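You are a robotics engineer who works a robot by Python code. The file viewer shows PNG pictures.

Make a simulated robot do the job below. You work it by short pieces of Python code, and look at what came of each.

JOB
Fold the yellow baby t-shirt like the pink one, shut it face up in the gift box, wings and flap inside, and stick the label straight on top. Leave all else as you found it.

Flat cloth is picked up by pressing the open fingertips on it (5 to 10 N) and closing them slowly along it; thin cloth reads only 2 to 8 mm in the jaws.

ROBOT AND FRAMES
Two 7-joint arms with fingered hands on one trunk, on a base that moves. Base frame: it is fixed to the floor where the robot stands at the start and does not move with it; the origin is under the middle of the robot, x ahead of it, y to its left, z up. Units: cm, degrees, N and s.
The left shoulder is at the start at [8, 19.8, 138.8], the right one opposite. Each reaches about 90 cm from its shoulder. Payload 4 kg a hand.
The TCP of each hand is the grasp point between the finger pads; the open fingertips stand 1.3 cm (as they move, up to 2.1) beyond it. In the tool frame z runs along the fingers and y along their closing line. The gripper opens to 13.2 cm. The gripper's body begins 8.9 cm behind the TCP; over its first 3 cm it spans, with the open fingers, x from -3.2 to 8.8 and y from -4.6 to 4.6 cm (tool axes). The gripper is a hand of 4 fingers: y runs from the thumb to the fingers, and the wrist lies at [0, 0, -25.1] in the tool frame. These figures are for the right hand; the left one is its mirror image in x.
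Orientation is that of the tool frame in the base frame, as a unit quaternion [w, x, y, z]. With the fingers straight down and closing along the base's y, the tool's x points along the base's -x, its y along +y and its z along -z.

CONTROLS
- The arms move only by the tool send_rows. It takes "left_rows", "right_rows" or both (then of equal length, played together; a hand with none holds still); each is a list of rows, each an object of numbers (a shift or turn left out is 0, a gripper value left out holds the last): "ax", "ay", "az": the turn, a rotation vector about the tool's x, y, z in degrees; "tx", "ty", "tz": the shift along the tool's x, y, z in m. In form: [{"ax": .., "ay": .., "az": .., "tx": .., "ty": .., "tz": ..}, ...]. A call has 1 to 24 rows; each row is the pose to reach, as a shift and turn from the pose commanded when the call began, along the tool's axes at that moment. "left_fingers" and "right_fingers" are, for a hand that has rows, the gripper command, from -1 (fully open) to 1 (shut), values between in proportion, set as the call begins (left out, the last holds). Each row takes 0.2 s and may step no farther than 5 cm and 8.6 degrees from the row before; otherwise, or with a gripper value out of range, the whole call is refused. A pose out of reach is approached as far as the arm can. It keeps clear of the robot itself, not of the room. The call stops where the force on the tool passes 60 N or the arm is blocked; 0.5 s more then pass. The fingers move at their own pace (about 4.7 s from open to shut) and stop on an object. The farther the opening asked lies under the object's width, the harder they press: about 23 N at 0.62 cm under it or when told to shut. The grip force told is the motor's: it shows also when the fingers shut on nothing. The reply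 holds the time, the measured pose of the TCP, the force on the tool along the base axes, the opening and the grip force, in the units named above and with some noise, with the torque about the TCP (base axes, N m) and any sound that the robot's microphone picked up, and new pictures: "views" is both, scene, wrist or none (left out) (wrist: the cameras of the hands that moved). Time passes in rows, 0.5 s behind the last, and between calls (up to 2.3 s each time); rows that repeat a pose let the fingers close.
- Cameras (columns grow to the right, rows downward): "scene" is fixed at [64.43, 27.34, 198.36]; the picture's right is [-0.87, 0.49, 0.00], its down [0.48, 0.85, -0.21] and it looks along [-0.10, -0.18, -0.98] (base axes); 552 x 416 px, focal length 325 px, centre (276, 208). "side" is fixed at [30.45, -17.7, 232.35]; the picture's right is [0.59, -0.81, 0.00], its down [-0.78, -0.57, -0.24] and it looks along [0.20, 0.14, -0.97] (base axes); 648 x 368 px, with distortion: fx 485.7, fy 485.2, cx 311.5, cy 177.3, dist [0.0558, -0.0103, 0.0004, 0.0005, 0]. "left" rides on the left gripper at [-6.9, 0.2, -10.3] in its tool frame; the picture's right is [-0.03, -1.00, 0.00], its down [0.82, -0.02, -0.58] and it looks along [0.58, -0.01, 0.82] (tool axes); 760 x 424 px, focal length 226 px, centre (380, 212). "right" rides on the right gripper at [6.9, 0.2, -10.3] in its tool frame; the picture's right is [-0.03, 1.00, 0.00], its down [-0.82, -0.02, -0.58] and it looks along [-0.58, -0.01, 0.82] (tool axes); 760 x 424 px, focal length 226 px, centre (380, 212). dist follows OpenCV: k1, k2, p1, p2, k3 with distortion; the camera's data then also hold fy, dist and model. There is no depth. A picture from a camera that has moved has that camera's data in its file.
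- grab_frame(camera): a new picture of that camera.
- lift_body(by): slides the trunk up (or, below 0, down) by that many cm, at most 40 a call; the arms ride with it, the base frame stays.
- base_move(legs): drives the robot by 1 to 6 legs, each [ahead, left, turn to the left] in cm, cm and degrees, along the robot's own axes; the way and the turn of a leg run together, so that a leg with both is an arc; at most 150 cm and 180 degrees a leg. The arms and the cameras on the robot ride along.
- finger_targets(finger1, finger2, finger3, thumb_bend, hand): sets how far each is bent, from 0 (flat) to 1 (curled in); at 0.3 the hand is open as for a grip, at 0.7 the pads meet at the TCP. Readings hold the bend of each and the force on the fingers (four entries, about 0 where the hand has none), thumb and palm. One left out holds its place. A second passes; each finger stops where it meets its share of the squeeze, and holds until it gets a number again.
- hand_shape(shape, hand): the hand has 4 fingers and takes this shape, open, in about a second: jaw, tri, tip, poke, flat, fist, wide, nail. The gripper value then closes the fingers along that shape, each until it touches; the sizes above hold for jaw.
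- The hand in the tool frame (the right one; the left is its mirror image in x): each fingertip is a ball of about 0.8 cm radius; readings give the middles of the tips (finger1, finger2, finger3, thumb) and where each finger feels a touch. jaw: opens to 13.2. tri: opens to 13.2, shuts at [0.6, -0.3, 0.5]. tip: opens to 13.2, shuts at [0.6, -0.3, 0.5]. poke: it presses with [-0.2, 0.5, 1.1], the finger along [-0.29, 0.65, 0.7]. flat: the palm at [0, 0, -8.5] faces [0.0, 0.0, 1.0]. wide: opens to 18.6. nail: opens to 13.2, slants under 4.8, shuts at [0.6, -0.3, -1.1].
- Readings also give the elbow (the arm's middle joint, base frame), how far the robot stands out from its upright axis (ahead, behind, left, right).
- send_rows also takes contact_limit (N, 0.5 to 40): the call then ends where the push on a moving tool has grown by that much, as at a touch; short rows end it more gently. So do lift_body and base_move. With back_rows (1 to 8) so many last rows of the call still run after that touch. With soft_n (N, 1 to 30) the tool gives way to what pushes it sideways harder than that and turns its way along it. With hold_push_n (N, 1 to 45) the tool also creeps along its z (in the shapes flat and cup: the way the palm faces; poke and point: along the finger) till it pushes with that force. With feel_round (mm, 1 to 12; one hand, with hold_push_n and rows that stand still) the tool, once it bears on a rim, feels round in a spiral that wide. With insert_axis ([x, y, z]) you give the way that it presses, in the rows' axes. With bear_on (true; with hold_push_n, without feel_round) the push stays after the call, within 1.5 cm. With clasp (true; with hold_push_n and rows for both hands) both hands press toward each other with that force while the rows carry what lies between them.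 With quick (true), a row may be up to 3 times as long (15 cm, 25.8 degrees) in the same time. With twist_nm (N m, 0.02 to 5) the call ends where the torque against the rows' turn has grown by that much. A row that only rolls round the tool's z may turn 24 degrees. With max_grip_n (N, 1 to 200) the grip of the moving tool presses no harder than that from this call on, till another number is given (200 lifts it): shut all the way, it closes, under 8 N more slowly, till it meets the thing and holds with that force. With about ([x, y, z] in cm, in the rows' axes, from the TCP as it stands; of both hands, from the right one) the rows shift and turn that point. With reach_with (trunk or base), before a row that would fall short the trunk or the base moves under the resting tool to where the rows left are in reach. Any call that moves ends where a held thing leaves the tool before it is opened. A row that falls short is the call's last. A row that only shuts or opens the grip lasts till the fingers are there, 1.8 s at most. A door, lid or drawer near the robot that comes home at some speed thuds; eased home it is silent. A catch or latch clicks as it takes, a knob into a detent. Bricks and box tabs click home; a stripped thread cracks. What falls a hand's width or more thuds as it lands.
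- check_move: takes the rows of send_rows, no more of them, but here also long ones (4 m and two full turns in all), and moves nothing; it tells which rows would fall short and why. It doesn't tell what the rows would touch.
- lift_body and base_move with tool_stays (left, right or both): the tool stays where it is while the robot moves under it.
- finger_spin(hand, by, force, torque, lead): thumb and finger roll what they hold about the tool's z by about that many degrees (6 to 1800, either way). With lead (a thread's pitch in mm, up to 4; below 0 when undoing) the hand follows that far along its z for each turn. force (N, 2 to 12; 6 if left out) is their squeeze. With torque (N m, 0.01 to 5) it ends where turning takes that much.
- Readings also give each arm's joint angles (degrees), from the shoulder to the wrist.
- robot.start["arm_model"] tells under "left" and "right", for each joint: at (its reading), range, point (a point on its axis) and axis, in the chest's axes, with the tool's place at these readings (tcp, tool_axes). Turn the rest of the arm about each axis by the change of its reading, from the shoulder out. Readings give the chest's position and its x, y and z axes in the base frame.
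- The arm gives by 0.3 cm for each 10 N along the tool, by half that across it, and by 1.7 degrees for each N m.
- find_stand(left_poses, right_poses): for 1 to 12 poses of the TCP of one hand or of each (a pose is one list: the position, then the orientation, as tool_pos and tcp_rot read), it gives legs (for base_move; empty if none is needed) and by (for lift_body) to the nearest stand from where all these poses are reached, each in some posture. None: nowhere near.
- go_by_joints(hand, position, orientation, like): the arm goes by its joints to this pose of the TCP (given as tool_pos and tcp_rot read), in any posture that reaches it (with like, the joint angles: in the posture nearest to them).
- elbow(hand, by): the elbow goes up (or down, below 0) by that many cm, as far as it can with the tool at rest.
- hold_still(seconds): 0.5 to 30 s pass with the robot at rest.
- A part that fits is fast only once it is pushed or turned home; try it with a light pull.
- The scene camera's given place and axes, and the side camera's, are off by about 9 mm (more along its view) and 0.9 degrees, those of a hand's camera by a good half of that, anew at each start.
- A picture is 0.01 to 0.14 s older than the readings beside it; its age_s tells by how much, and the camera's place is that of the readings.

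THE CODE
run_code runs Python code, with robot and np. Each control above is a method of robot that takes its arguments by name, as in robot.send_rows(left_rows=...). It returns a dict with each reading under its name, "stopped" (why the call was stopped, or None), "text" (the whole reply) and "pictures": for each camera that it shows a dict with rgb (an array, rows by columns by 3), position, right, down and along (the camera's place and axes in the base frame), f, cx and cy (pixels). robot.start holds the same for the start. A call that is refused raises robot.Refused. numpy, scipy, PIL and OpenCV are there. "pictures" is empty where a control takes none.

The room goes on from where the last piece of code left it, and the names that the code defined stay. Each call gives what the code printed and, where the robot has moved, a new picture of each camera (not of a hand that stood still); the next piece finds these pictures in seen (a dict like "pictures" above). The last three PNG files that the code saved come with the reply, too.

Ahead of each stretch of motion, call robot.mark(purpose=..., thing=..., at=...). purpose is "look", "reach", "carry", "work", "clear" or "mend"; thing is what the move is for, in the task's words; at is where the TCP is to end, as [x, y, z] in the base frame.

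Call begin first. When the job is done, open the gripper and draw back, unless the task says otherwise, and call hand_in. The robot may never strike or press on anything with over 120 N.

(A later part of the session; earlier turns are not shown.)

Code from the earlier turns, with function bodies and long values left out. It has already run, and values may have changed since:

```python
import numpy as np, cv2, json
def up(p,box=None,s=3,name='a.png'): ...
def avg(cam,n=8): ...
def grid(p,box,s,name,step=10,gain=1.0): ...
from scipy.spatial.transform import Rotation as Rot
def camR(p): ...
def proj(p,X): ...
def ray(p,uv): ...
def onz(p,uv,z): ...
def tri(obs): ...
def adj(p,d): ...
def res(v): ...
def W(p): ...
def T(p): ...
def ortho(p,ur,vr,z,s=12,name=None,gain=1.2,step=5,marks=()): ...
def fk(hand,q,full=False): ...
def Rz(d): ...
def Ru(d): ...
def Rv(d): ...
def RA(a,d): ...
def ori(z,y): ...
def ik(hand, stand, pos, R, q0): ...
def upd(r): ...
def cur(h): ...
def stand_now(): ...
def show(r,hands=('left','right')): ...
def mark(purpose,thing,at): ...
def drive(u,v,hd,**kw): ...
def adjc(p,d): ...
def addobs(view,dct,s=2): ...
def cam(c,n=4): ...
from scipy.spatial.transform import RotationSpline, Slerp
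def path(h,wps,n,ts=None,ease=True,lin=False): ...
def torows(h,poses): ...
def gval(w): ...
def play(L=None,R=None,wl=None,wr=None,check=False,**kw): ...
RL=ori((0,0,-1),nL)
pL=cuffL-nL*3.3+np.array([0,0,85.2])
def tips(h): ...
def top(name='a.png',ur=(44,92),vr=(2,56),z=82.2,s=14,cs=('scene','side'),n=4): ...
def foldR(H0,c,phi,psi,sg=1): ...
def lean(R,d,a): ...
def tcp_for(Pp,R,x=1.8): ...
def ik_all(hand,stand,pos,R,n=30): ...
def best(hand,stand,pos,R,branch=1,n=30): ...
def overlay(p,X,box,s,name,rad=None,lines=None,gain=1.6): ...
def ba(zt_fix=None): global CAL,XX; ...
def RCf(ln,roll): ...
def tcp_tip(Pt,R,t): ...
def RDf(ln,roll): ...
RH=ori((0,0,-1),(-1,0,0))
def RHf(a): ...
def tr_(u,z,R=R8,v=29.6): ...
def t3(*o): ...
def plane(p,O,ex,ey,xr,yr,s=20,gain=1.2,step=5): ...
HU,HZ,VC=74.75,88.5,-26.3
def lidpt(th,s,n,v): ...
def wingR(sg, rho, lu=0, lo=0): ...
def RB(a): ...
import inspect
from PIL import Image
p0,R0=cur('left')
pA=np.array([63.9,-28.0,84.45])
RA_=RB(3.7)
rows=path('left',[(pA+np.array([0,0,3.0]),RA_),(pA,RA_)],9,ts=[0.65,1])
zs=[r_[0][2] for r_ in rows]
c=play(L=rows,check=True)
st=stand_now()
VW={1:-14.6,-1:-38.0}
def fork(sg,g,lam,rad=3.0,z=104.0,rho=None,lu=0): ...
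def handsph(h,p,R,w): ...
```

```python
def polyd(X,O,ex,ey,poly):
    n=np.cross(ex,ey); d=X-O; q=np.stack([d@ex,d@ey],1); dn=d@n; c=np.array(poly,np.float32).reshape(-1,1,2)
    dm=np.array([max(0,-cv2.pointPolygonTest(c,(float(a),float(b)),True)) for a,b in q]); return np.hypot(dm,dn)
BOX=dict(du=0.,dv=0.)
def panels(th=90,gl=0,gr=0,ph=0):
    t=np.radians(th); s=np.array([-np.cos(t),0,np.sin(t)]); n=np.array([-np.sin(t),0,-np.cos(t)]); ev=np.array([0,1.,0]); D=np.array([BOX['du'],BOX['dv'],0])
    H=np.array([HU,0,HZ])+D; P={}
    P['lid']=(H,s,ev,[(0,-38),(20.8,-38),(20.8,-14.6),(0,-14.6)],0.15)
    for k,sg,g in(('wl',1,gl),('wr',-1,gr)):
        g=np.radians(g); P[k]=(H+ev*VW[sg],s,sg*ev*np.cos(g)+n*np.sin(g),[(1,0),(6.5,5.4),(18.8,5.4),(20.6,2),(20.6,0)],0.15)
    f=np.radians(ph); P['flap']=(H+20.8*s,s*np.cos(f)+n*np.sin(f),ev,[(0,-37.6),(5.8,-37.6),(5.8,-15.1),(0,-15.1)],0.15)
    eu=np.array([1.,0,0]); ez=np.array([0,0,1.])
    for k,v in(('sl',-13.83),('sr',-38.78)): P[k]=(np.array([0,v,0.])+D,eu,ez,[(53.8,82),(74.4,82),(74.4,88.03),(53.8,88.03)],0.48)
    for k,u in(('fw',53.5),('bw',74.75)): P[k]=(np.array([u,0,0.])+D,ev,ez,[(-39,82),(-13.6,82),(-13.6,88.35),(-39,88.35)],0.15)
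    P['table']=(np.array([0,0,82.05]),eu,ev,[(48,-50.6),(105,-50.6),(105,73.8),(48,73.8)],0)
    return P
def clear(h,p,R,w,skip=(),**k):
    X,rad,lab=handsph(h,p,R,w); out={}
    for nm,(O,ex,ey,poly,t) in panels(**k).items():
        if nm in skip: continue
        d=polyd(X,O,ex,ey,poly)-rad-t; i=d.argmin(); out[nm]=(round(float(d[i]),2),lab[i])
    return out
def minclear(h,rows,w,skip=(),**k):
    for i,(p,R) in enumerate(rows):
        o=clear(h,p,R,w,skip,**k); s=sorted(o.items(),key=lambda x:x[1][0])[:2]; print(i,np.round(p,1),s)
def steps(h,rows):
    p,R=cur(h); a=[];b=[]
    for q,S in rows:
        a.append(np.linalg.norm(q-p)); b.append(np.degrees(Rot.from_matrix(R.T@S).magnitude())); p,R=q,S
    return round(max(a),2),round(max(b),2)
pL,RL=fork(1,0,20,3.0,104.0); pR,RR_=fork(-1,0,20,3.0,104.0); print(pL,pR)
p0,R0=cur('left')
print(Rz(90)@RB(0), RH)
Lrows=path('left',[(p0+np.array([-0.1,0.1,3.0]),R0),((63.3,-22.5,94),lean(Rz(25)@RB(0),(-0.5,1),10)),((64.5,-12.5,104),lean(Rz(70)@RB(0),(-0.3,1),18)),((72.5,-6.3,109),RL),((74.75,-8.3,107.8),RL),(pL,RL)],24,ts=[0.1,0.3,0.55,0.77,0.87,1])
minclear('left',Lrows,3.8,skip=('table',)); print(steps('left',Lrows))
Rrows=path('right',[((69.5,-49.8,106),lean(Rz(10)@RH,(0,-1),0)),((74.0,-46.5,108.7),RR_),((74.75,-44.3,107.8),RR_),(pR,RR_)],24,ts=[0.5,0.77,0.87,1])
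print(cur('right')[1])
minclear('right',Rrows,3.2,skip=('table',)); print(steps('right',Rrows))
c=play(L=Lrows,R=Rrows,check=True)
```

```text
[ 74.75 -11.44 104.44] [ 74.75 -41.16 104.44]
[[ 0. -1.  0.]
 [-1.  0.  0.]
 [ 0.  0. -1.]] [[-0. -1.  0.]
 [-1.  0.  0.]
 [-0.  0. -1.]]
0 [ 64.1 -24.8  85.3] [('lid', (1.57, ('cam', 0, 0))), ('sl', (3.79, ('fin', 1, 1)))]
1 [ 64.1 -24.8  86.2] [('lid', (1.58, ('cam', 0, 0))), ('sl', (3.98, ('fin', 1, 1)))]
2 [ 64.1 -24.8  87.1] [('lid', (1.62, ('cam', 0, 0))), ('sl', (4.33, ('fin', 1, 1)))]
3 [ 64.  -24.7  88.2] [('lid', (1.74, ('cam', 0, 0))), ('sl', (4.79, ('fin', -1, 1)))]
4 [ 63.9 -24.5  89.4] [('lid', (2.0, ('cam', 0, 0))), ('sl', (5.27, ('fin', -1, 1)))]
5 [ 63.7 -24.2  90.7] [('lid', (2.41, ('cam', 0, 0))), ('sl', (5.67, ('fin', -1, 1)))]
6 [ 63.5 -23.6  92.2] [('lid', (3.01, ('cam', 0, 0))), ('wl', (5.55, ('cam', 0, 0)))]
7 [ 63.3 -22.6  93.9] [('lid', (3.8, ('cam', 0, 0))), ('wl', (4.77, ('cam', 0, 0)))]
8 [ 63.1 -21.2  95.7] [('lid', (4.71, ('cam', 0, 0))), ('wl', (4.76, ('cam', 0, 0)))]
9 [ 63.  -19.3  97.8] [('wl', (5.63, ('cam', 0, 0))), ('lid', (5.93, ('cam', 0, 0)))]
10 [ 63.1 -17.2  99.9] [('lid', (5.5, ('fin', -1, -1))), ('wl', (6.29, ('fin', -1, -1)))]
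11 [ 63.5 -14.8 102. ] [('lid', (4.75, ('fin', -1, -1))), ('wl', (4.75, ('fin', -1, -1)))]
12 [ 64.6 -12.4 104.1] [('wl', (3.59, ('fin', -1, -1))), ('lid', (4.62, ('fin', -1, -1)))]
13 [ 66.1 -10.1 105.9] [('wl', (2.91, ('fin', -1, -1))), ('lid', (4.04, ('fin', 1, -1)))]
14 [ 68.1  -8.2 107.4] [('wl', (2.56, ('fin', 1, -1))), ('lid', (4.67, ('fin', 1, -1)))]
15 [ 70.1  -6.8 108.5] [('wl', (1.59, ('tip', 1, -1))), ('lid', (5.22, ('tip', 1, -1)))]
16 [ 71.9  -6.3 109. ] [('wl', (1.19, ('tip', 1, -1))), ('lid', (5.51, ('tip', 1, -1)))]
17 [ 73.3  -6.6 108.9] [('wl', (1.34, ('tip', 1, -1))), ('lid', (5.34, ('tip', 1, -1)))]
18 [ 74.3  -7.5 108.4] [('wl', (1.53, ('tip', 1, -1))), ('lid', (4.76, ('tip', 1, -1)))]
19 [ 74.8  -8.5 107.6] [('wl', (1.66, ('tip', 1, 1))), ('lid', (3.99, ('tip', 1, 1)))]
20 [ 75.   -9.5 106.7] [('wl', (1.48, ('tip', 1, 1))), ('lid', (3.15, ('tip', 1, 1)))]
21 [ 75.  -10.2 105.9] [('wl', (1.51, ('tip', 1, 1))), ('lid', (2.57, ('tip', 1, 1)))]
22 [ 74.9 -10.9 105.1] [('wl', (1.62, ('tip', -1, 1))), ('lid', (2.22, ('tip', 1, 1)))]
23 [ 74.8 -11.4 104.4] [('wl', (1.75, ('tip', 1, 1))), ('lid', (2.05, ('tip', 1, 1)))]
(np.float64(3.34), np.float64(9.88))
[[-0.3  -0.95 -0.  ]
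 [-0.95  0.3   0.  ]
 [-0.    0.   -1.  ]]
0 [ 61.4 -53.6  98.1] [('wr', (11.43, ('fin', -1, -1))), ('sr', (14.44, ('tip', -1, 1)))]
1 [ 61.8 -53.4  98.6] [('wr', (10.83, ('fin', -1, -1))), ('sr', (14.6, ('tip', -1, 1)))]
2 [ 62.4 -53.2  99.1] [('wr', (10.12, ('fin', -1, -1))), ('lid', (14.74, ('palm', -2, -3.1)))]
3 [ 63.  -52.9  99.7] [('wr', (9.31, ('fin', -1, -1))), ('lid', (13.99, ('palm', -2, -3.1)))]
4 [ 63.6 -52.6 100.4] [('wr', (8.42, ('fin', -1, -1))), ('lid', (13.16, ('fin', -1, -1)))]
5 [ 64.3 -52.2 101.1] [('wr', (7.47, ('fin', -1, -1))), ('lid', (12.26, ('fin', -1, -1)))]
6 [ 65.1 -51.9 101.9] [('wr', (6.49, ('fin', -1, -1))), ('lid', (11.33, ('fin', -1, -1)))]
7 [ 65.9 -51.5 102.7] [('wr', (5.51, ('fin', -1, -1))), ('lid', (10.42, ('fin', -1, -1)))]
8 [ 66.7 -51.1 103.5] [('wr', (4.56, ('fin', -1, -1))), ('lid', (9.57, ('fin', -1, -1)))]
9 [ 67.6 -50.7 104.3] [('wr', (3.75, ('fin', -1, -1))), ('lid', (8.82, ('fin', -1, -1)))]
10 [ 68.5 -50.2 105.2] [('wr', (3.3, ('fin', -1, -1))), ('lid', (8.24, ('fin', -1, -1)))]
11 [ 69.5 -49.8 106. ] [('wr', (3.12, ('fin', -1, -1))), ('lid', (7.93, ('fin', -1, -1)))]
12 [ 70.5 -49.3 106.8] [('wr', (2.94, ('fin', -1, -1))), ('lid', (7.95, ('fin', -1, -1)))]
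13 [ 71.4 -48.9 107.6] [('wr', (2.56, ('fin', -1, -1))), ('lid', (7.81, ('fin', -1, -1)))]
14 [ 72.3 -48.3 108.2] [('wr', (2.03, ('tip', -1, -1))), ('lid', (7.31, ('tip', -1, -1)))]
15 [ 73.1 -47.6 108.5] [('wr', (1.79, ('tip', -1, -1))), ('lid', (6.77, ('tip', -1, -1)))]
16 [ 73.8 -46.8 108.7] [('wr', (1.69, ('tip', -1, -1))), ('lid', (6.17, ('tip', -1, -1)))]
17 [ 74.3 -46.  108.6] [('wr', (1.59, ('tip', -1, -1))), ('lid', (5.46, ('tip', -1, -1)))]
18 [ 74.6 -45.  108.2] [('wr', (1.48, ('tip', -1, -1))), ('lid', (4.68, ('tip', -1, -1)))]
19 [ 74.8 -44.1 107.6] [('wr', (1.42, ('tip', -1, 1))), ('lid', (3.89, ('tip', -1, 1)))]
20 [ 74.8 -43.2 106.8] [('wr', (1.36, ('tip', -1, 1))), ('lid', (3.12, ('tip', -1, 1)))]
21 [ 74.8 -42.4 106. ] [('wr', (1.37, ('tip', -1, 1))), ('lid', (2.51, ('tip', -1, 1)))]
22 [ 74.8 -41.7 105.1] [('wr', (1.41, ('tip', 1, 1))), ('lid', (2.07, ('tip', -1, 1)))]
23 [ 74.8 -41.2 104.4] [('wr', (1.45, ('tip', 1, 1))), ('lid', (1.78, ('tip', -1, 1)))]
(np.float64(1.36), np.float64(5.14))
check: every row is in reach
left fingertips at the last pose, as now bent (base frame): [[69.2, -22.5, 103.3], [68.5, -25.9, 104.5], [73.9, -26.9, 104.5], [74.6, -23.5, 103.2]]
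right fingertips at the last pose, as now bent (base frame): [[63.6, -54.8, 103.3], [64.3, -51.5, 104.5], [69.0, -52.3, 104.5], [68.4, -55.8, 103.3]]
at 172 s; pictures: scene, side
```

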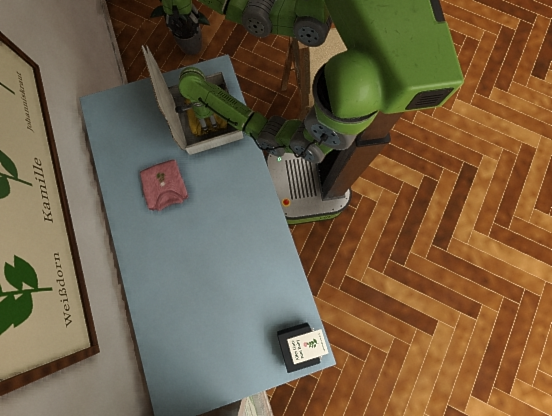

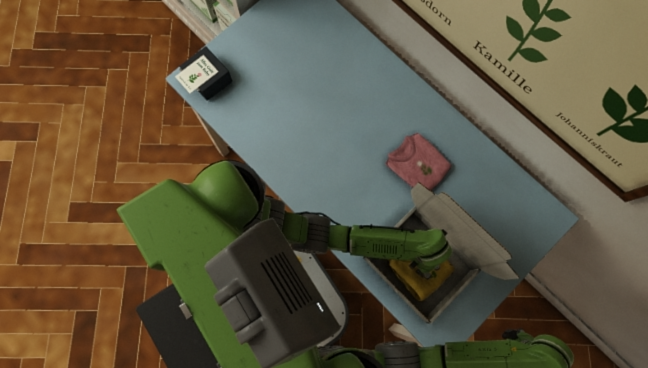

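```python
p0,R0=cur('left')
preL=np.array([74.4,-6.9,109.0]); preR=np.array([74.4,-45.7,109.0])
Lrows=path('left',[(p0+np.array([-0.1,0.1,3.0]),lean(Rz(3)@R0,(0,1),0)),((63.3,-22.5,94),lean(Rz(28)@RB(0),(-0.5,1),10)),((64.8,-12.5,104),lean(Rz(68)@RB(0),(-0.3,1),18)),((70.3,-6.8,108.6),lean(Rz(85)@RB(0),(-0.1,1),20)),(preL,RL)],22,ts=[0.14,0.38,0.66,0.86,1])
Rrows=path('right',[((69.5,-49.6,106),lean(Rz(-6)@RH,(0,-1),13)),(preR,RR_)],22,ts=[0.62,1])
print(steps('left',Lrows),steps('right',Rrows))
print(min(min(v[0] for v in clear('left',p,R,3.8,('table',)).values()) for p,R in Lrows),min(min(v[0] for v in clear('right',p,R,3.2).values()) for p,R in Rrows))
c=play(L=Lrows,R=Rrows,check=True)
if 'short' not in c['text'] and steps('left',Lrows)[1]<8.5:
    mark('reach','wings of the gift box',preL)
    r=play(L=Lrows,R=Rrows)
    def boxlines(**k):
        L=[]
        for nm,(O,ex,ey,poly,t) in panels(**k).items():
            if nm in('table',): continue
            q=[O+ex*a+ey*b for a,b in poly]; L.append(q+[q[0]])
        return L
    pl=cam('left',4); pr=cam('right',4)
    overlay(pl,None,(0,0,760,424),2,'a.png',lines=boxlines())
    overlay(pr,None,(0,0,760,424),2,'b.png',lines=boxlines())
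    pd=cam('side',8); ps=cam('scene',8)
    o=[ortho(p,(50,80),(-42,-10),84,22,gain=1.7) for p in(pd,ps)]
    Image.fromarray(np.hstack(o)).save('c.png')
```

```text
(np.float64(3.09), np.float64(8.77)) (np.float64(1.12), np.float64(1.56))
1.11 1.16
check: every row is in reach
left fingertips at the last pose, as now bent (base frame): [[69.6, -18.0, 107.9], [68.9, -21.4, 109.1], [74.3, -22.3, 109.1], [75.1, -19.0, 107.7]]
right fingertips at the last pose, as now bent (base frame): [[62.4, -59.2, 107.9], [63.1, -55.8, 109.1], [67.9, -56.7, 109.1], [67.2, -60.2, 107.9]]
at 172 s; pictures: scene, side
```

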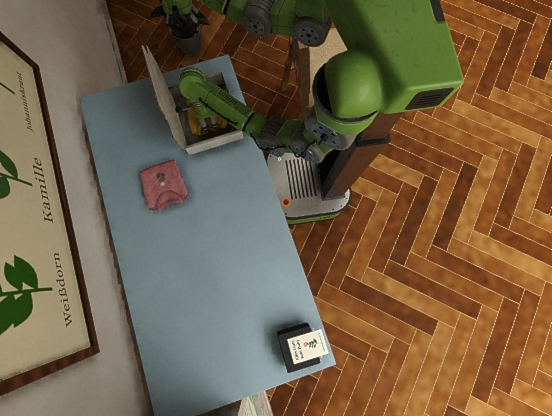

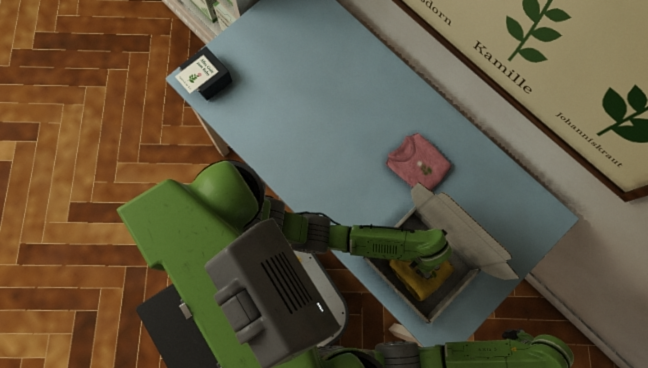

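```python
def boxlines(**k):
    L=[]
    for nm,(O,ex,ey,poly,t) in panels(**k).items():
        if nm in('table',): continue
        q=[O+ex*a+ey*b for a,b in poly]; L.append(q+[q[0]])
    return L
Lrows=path('left',[(p0+np.array([-0.1,0.1,3.0]),lean(Rz(3)@R0,(0,1),0)),((63.3,-22.5,94),lean(Rz(28)@RB(0),(-0.5,1),10)),((64.8,-12.5,104),lean(Rz(68)@RB(0),(-0.3,1),18)),((70.3,-6.8,108.6),lean(Rz(85)@RB(0),(-0.1,1),20)),(preL,RL)],24,ts=[0.14,0.38,0.66,0.86,1])
Rrows=path('right',[((69.5,-49.6,106),lean(Rz(12)@RH,(0,-1),13)),(preR,RR_)],24,ts=[0.62,1])
Rrows=path('right',[((69.5,-49.6,106),Slerp([0,1],Rot.from_matrix([cur('right')[1],RR_]))(0.62).as_matrix()),(preR,RR_)],24,ts=[0.62,1])
print(steps('left',Lrows),steps('right',Rrows))
print(min(min(v[0] for v in clear('left',p,R,3.8,('table',)).values()) for p,R in Lrows),min(min(v[0] for v in clear('right',p,R,3.2).values()) for p,R in Rrows))
c=play(L=Lrows,R=Rrows,check=True)
if 'short' not in c['text'] and steps('left',Lrows)[1]<8.5:
    mark('reach','wings of the gift box',preL)
    r=play(L=Lrows,R=Rrows)
    pl=cam('left',4); pr=cam('right',4)
    overlay(pl,None,(0,0,760,424),2,'a.png',lines=boxlines())
    overlay(pr,None,(0,0,760,424),2,'b.png',lines=boxlines())
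    pd=cam('side',8); ps=cam('scene',8)
    o=[ortho(p,(50,80),(-42,-10),84,22,gain=1.7) for p in(pd,ps)]
    Image.fromarray(np.hstack(o)).save('c.png')
```

```text
(np.float64(2.84), np.float64(8.04)) (np.float64(1.03), np.float64(1.37))
1.09 1.19
check: every row is in reach
left fingertips at the last pose, as now bent (base frame): [[69.6, -18.0, 107.9], [68.9, -21.4, 109.1], [74.3, -22.3, 109.1], [75.1, -19.0, 107.7]]
right fingertips at the last pose, as now bent (base frame): [[62.4, -59.2, 107.9], [63.1, -55.8, 109.1], [67.9, -56.7, 109.1], [67.2, -60.2, 107.9]]
t 178.1 stopped None
left pos [ 74.46  -6.94 108.96] z [-0.   -0.34 -0.94] y [-1.  0.  0.] F [ 1.5  -1.56  2.2 ] w 3.95 gf 0.1 ff [0.1, 0.0, 0.0, 0.0, 0.1, 0.1] q [ -5 -10  80  56 127 165 -48]
right pos [ 74.49 -45.64 109.03] z [-0.    0.34 -0.94] y [-1. -0.  0.] F [ 0.83 -0.66 -0.1 ] w 3.17 gf 0.0 ff [0.1, 0.0, 0.1, 0.0, 0.1, 0.0] q [ 20  27  70  11 131 157 -92]
at 178 s; pictures: scene, right, left, side, a.png, b.png, c.png
```

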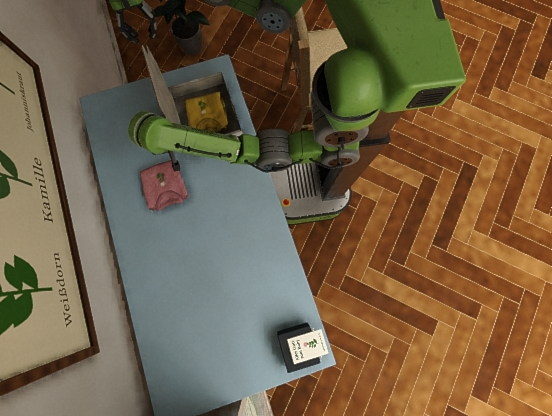

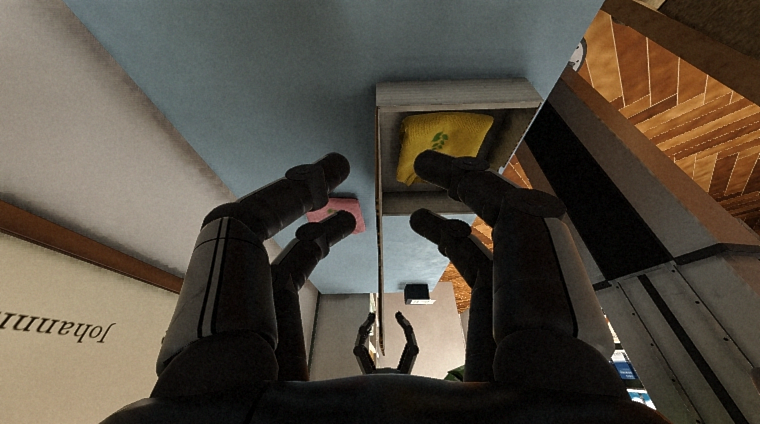

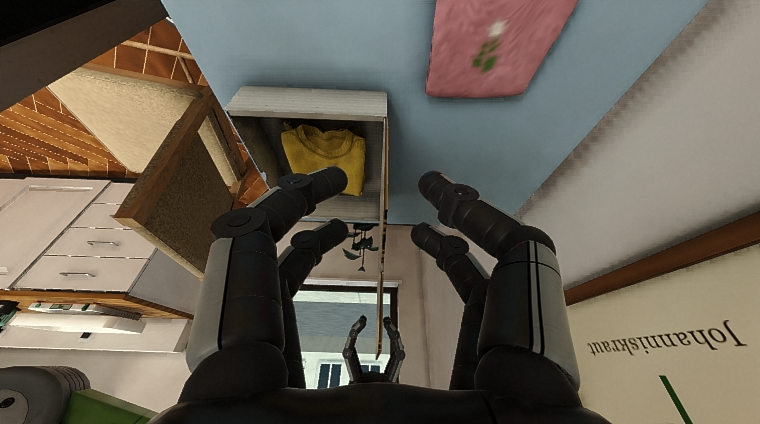

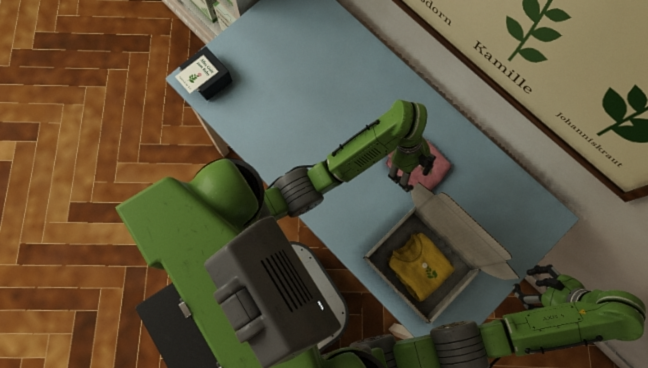

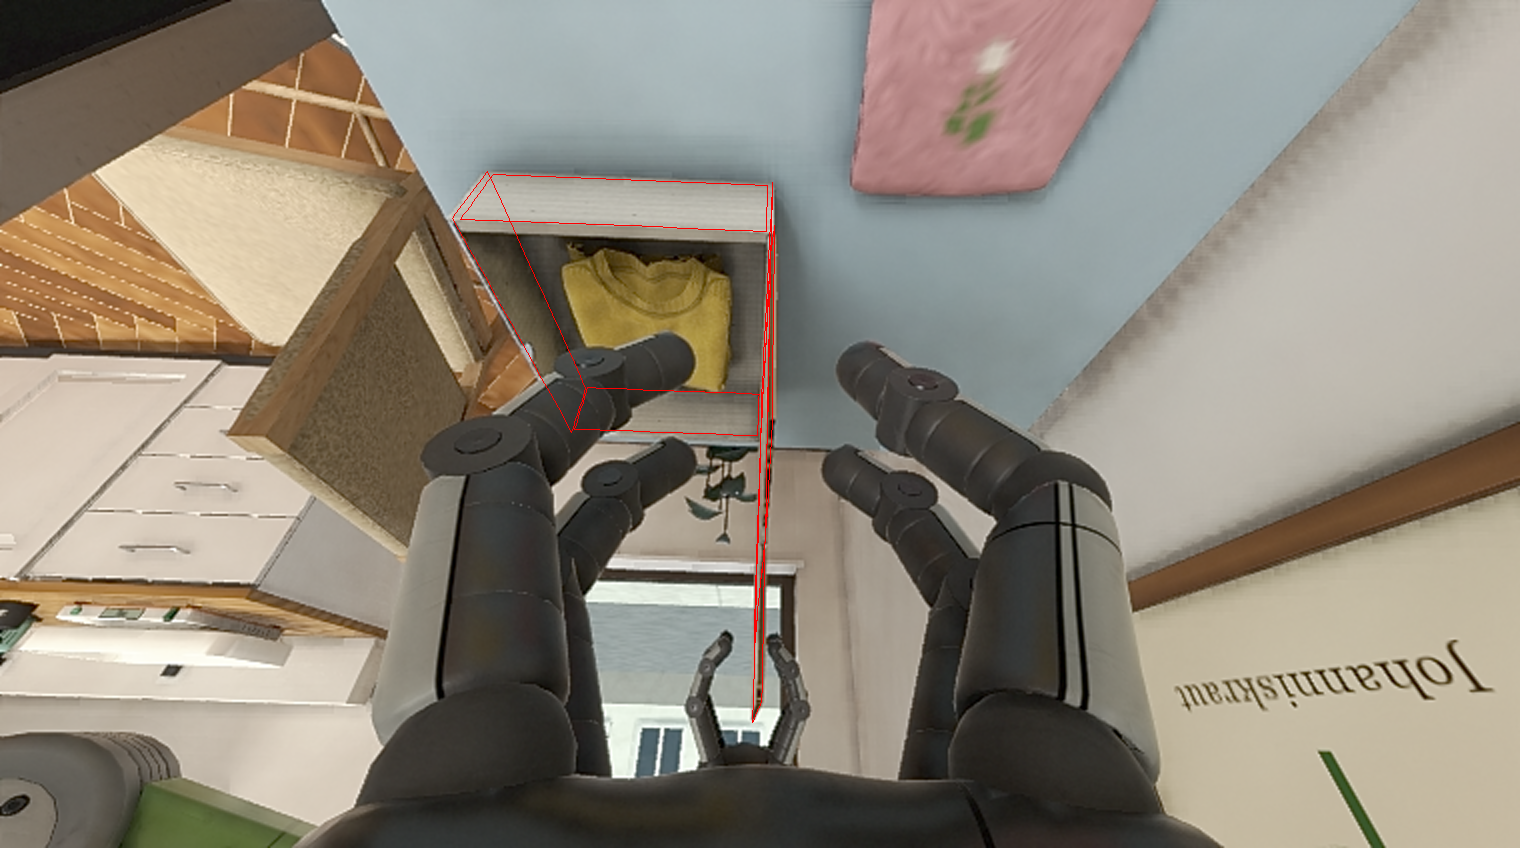

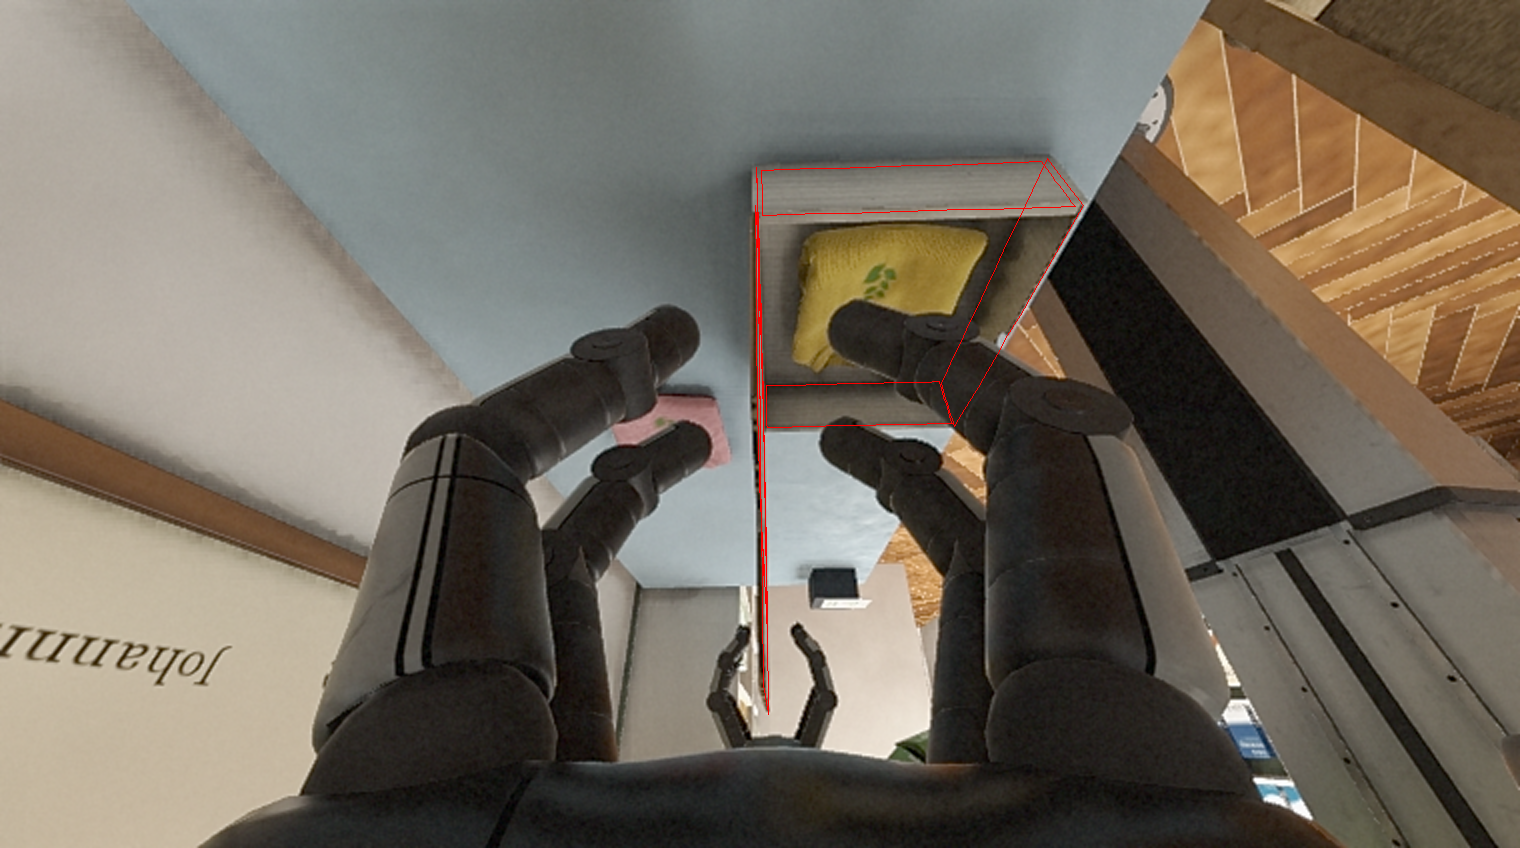

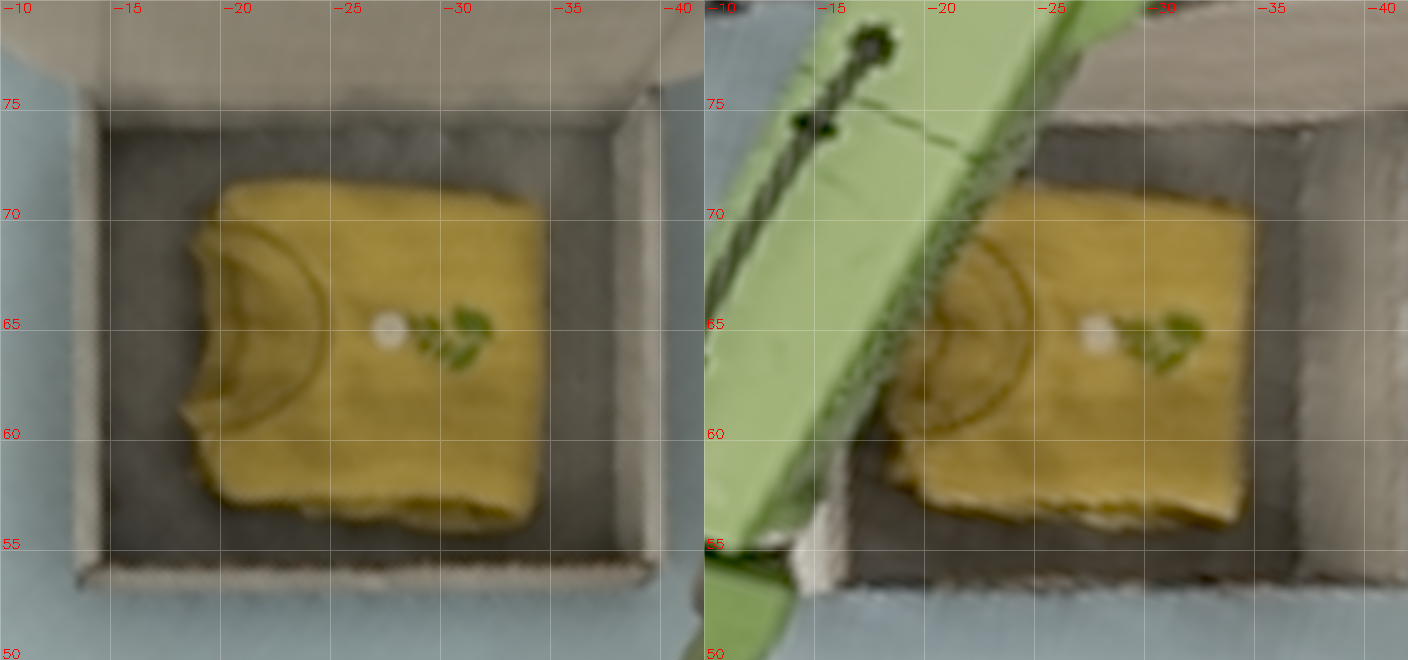

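```python
WF=1.35; LAM=20
def wingpose(sg,g,dl,ro=4.85,z=103.4,th=90,w=WF,lam=LAM,gap=0.95):
    # rear outer ball touches the wing's outer face at radial ro
    R=Rz(sg*(g+dl))@lean(RH,(0,sg),lam)
    d=Rz(sg*g)@np.array([0,sg,0.]); nf=Rz(sg*g)@np.array([-1,0,0.])
    b=np.array([HU,VW[sg],z])+ro*d-gap*nf
    p=tcp_tip(b,R,(-1.8*sg,-(w/2+0.8),0.47))
    return p,R
def dlf(g): return float(np.interp(g,[0,55,100,110],[15.5,15.5,1.0,1.0]))
def wrows(sg,h):
    p_in,R_in=wingpose(sg,0,0,ro=4.65,gap=WF/2+0.8)
    rows=path(h,[(p_in,R_in)],6)
    rows.append(wingpose(sg,0,4,ro=4.7,gap=1.33)); rows.append(wingpose(sg,0,9.5,ro=4.78,gap=1.15)); rows.append(wingpose(sg,0.5,15.5))
    for g in np.linspace(0,50,9)[1:]: rows.append(wingpose(sg,g,dlf(g)))
    return rows
Lr=wrows(1,'left'); Rr=wrows(-1,'right'); print(steps('left',Lr),steps('right',Rr))
gs=[0]*9+list(np.linspace(0,50,9)[1:])
for (p,R),g in zip(Lr,gs):
    X,rad,lab=handsph('left',p,R,WF); O,ex,ey,poly,t=panels(gl=g)['wl']; d=polyd(X,O,ex,ey,poly)-rad-t
    print(round(g),np.round(p,2),[(lab[i][1:],round(d[i],2)) for i in range(len(X)) if lab[i][0]=='tip'],clear('left',p,R,WF,gl=g)['lid'])
for g in(60,70,80,90,100,105):
    p,R=wingpose(1,g,dlf(g)); o=clear('left',p,R,WF,gl=g); print(g,o['lid'],o['flap'],o['wl'])
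c=play(L=Lr,R=Rr,check=True)
```

```text
(np.float64(1.3), np.float64(6.5)) (np.float64(1.31), np.float64(6.5))
0 [ 74.49  -7.49 108.42] [((1, 1), np.float64(1.09)), ((1, -1), np.float64(0.66)), ((-1, 1), np.float64(2.73)), ((-1, -1), np.float64(2.51))] (4.44, ('tip', 1, -1))
0 [ 74.54  -8.29 107.63] [((1, 1), np.float64(0.74)), ((1, -1), np.float64(0.31)), ((-1, 1), np.float64(2.02)), ((-1, -1), np.float64(1.8))] (3.68, ('tip', 1, -1))
0 [ 74.6   -9.21 106.71] [((1, 1), np.float64(0.67)), ((1, -1), np.float64(0.38)), ((-1, 1), np.float64(1.27)), ((-1, -1), np.float64(1.07))] (2.82, ('tip', 1, -1))
0 [ 74.66 -10.14 105.79] [((1, 1), np.float64(0.61)), ((1, -1), np.float64(0.44)), ((-1, 1), np.float64(0.72)), ((-1, -1), np.float64(0.56))] (2.01, ('tip', 1, -1))
0 [ 74.71 -10.93 105.  ] [((1, 1), np.float64(0.56)), ((1, -1), np.float64(0.49)), ((-1, 1), np.float64(0.56)), ((-1, -1), np.float64(0.49))] (1.36, ('tip', 1, -1))
0 [ 74.75 -11.48 104.46] [((1, 1), np.float64(0.52)), ((1, -1), np.float64(0.52)), ((-1, 1), np.float64(0.52)), ((-1, -1), np.float64(0.52))] (0.99, ('tip', 1, 1))
0 [ 74.72 -11.53 104.46] [((1, 1), np.float64(0.43)), ((1, -1), np.float64(0.62)), ((-1, 1), np.float64(0.66)), ((-1, -1), np.float64(0.38))] (0.82, ('tip', 1, 1))
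0 [ 74.7  -11.57 104.46] [((1, 1), np.float64(0.25)), ((1, -1), np.float64(0.76)), ((-1, 1), np.float64(0.81)), ((-1, -1), np.float64(0.2))] (0.59, ('tip', 1, 1))
0 [ 74.66 -11.62 104.46] [((1, 1), np.float64(0.05)), ((1, -1), np.float64(0.89)), ((-1, 1), np.float64(0.98)), ((-1, -1), np.float64(-0.04))] (0.32, ('tip', 1, 1))
6 [ 74.36 -11.64 104.46] [((1, 1), np.float64(0.04)), ((1, -1), np.float64(0.9)), ((-1, 1), np.float64(0.94)), ((-1, -1), np.float64(0.0))] (0.32, ('tip', 1, 1))
12 [ 74.04 -11.7  104.46] [((1, 1), np.float64(0.04)), ((1, -1), np.float64(0.9)), ((-1, 1), np.float64(0.94)), ((-1, -1), np.float64(0.0))] (0.32, ('tip', 1, 1))
19 [ 73.73 -11.8  104.46] [((1, 1), np.float64(0.04)), ((1, -1), np.float64(0.9)), ((-1, 1), np.float64(0.94)), ((-1, -1), np.float64(-0.0))] (0.32, ('tip', 1, 1))
25 [ 73.43 -11.92 104.46] [((1, 1), np.float64(0.04)), ((1, -1), np.float64(0.9)), ((-1, 1), np.float64(0.94)), ((-1, -1), np.float64(-0.0))] (0.32, ('tip', 1, 1))
31 [ 73.15 -12.08 104.46] [((1, 1), np.float64(0.04)), ((1, -1), np.float64(0.9)), ((-1, 1), np.float64(0.94)), ((-1, -1), np.float64(0.0))] (0.32, ('tip', 1, 1))
38 [ 72.89 -12.27 104.46] [((1, 1), np.float64(0.04)), ((1, -1), np.float64(0.9)), ((-1, 1), np.float64(0.94)), ((-1, -1), np.float64(0.0))] (0.32, ('tip', 1, 1))
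44 [ 72.64 -12.49 104.46] [((1, 1), np.float64(0.04)), ((1, -1), np.float64(0.9)), ((-1, 1), np.float64(0.94)), ((-1, -1), np.float64(0.0))] (0.32, ('tip', 1, 1))
50 [ 72.43 -12.73 104.46] [((1, 1), np.float64(0.04)), ((1, -1), np.float64(0.9)), ((-1, 1), np.float64(0.94)), ((-1, -1), np.float64(-0.0))] (0.3, ('tip', 1, 1))
60 (0.34, ('tip', 1, 1)) (2.35, ('fin', 1, 1)) (-0.0, ('tip', -1, -1))
70 (0.42, ('tip', 1, 1)) (2.16, ('fin', 1, 1)) (-0.0, ('tip', -1, -1))
80 (0.41, ('tip', 1, 1)) (1.84, ('fin', 1, 1)) (0.0, ('tip', -1, -1))
90 (0.31, ('tip', 1, 1)) (1.37, ('fin', 1, 1)) (0.0, ('tip', -1, -1))
100 (0.11, ('tip', 1, 1)) (0.75, ('fin', 1, 1)) (-0.0, ('tip', -1, -1))
105 (-0.08, ('tip', 1, 1)) (0.25, ('fin', 1, 1)) (0.0, ('tip', -1, -1))
check: every row is in reach
left fingertips at the last pose, as now bent (base frame): [[66.2, -26.7, 103.3], [69.0, -28.7, 104.5], [72.1, -24.1, 104.6], [69.4, -22.2, 103.3]]
right fingertips at the last pose, as now bent (base frame): [[62.1, -50.0, 103.3], [65.4, -49.3, 104.5], [66.6, -54.0, 104.5], [63.2, -54.8, 103.3]]
at 178 s; pictures: scene, side
```

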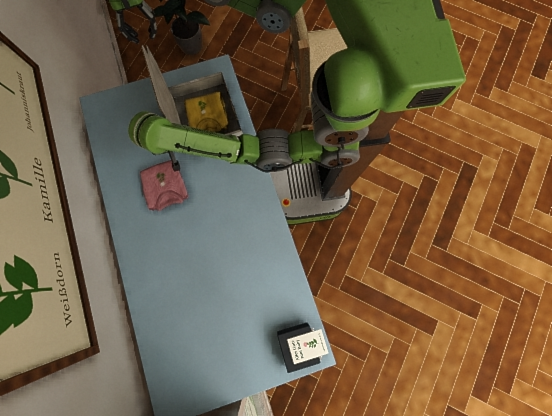

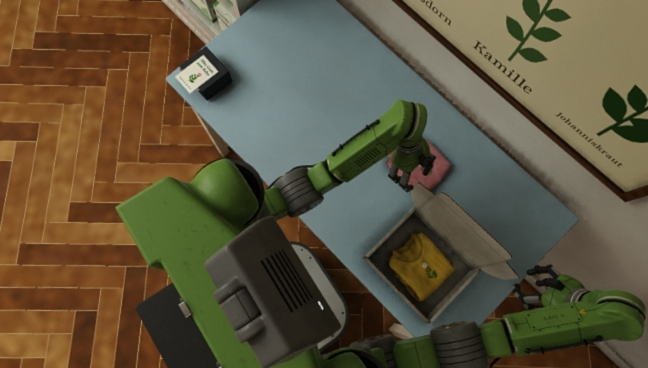

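```python
mark('work','wings of the gift box',Lr[-1][0])
r=play(L=Lr,R=Rr,wl=WF,wr=WF)
print(tips('left'),tips('right'))
pl=cam('left',3); pr=cam('right',3); pd=cam('side',4)
overlay(pl,None,(130,0,630,424),2,'a.png',lines=boxlines(gl=50,gr=50))
overlay(pr,None,(130,0,630,424),2,'b.png',lines=boxlines(gl=50,gr=50))
overlay(pd,None,(350,160,560,340),5,'c.png',lines=boxlines(gl=50,gr=50))
```

```text
t 182.1 stopped None
left pos [ 72.36 -12.68 104.46] z [ 0.31 -0.14 -0.94] y [-0.42 -0.91 -0.  ] F [ 1.3  -0.48  2.2 ] w 1.4 gf 0.1 ff [0.1, 2.3, 2.9, 0.1, 0.0, 0.0] q [-26  -6  46  93 114 150  37]
right pos [ 72.38 -39.84 104.47] z [ 0.32  0.14 -0.94] y [-0.42  0.91 -0.  ] F [ 0.78 -2.09  2.7 ] w 1.3 gf 0.1 ff [0.0, 5.3, 0.0, 0.0, 4.0, 0.1] q [ 15  -7  60  74 138 146 -10]
[[ 70.27 -13.42 103.42]
 [ 73.46 -14.79 104.63]
 [ 74.78 -11.9  104.57]
 [ 71.49 -10.81 103.36]] [[ 70.41 -39.12 103.38]
 [ 73.42 -37.6  104.53]
 [ 74.66 -40.49 104.7 ]
 [ 71.54 -41.73 103.32]]
at 182 s; pictures: scene, right, left, side, a.png, b.png, c.png
```

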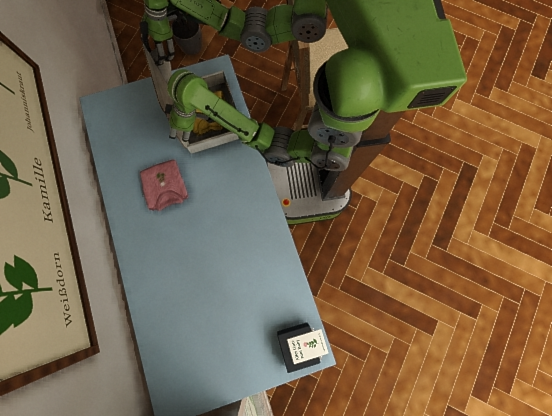

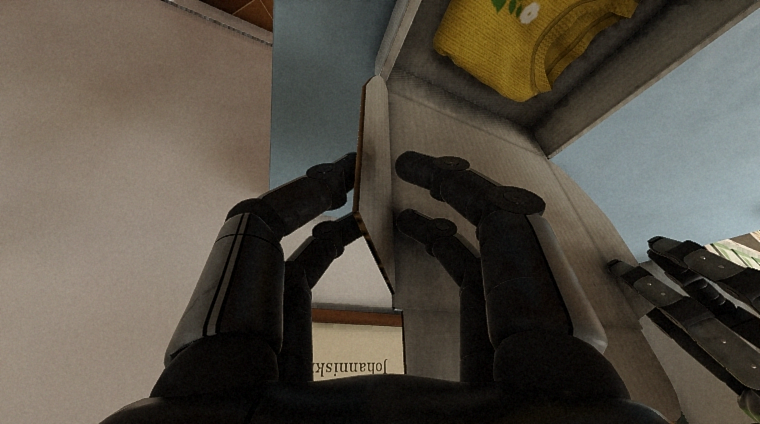

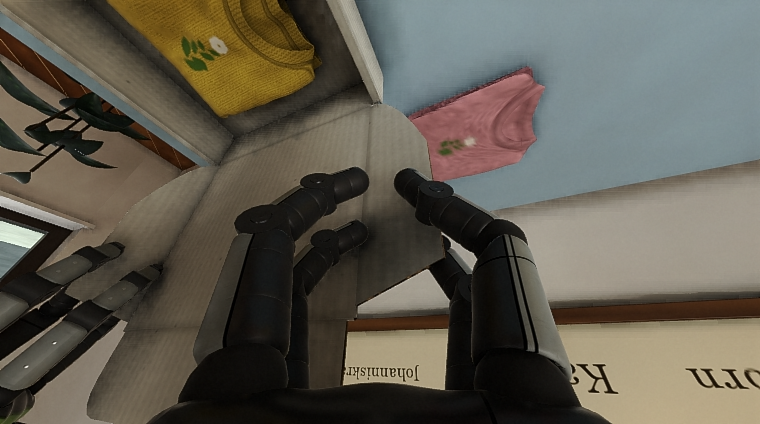

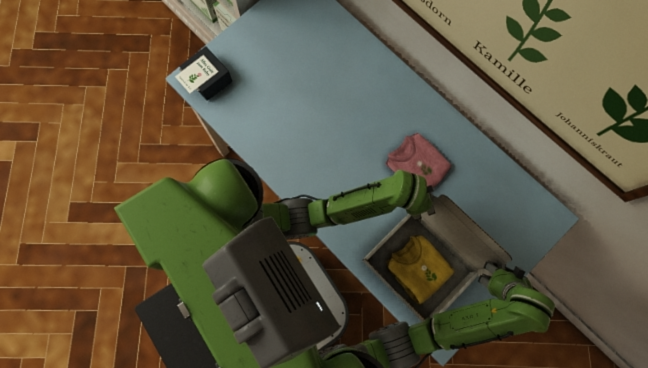

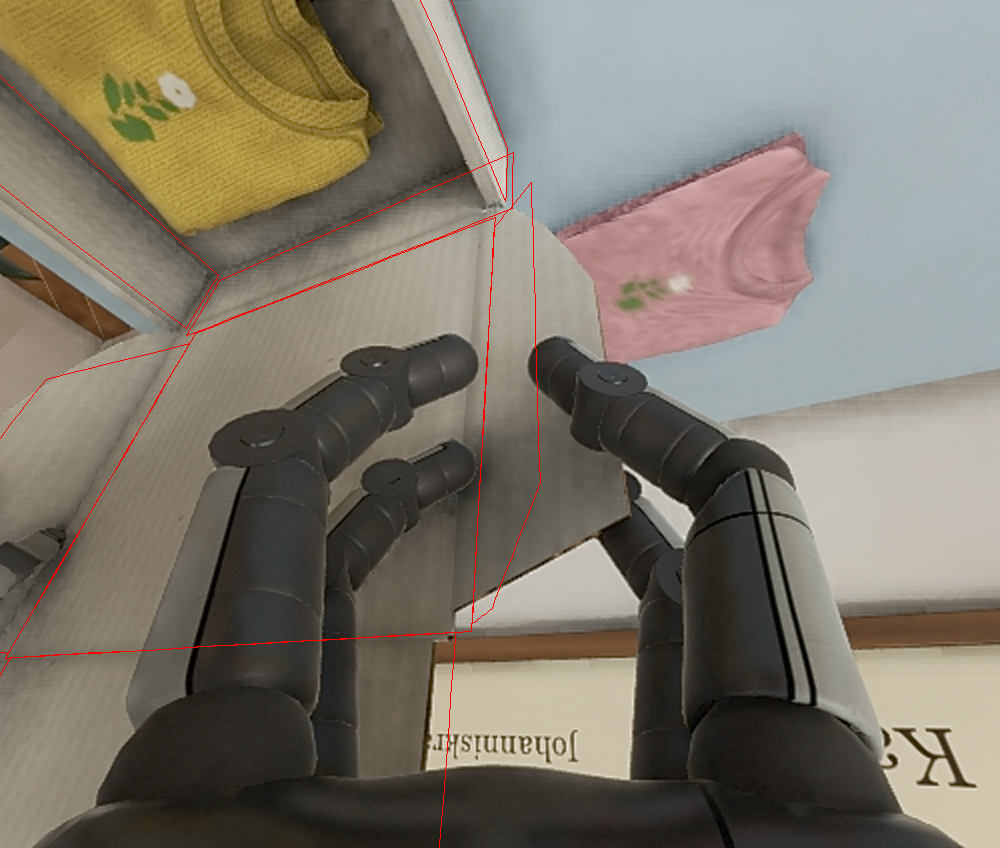

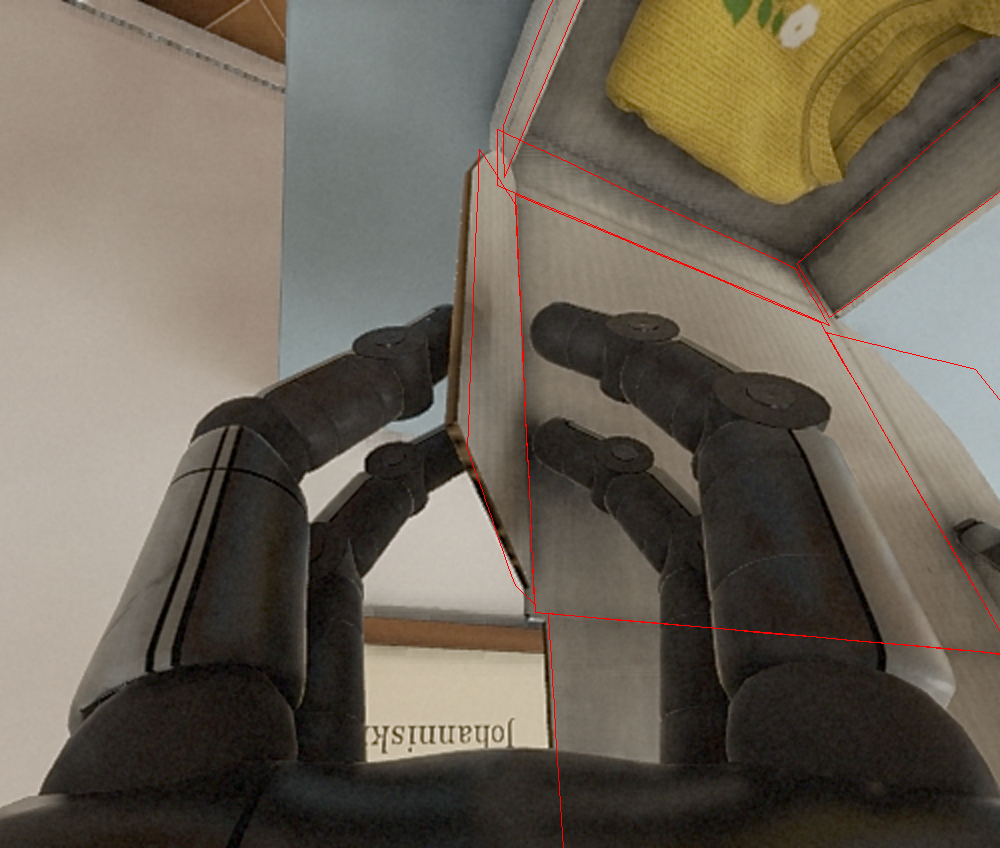

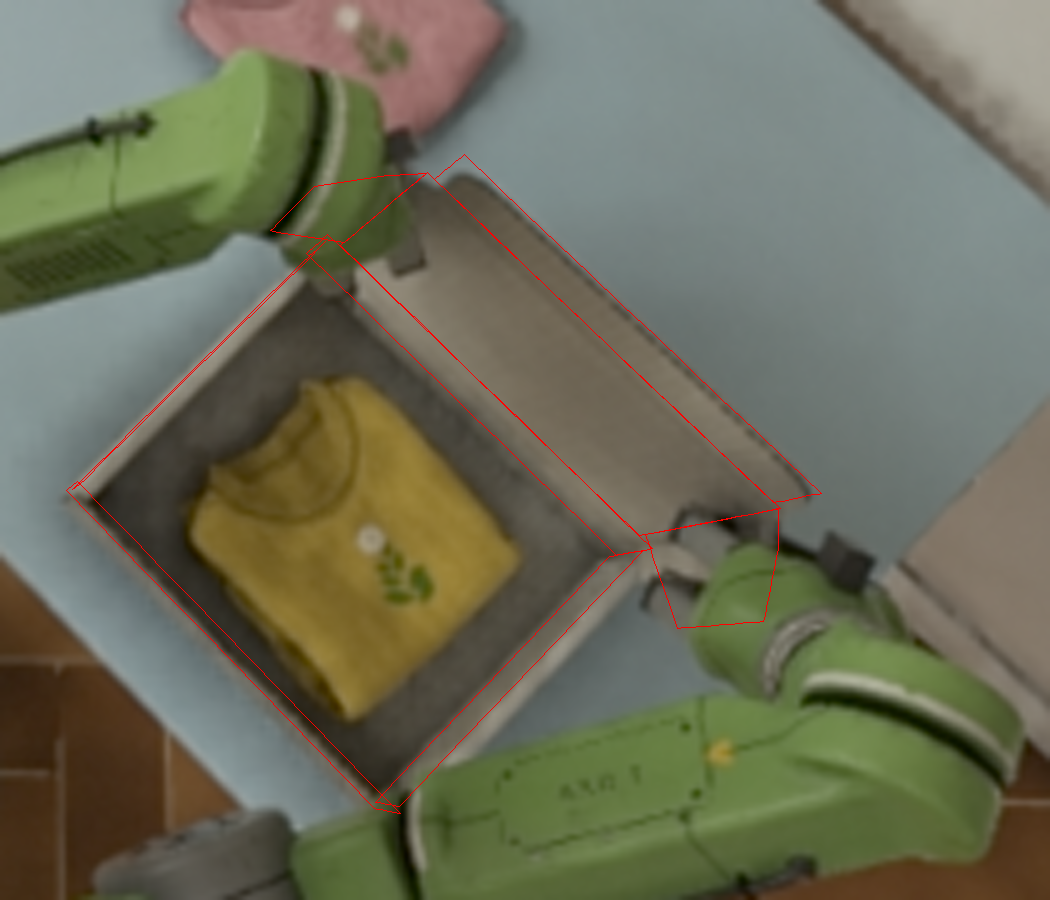

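```python
pl=cam('left',6); pr=cam('right',6)
grid(pl,(320,80,480,340),4,'a.png',gain=1.7)
grid(pr,(310,50,450,330),4,'b.png',gain=1.7)
A=np.zeros((1,1))
grid(pl,(60,140,260,424),4,'c1.png',gain=1.9); grid(pr,(510,110,710,394),4,'c2.png',gain=1.9)
Image.fromarray(np.hstack([np.array(Image.open('c1.png')),np.array(Image.open('c2.png'))])).save('c.png')
Image.open('a.png').save('a.png'); Image.open('b.png').save('b.png'); Image.open('c.png').save('c.png')
print([l for l in r['text'].split('\n') if 'touch' in l or 'torque' in l])
```

```text
['left_wrist_torque: [0.55, 0.23, 0.02]', 'left_touch: [-, [2.38, 1.43, 1.32], [1.28, -1.38, 0.39], -]', 'right_wrist_torque: [0.31, 0.27, 0.45]', 'right_touch: [-, [-2.32, 1.55, 1.4], -, [2.07, -0.77, 0.47]]']
at 182 s; pictures: a.png, b.png, c.png
```

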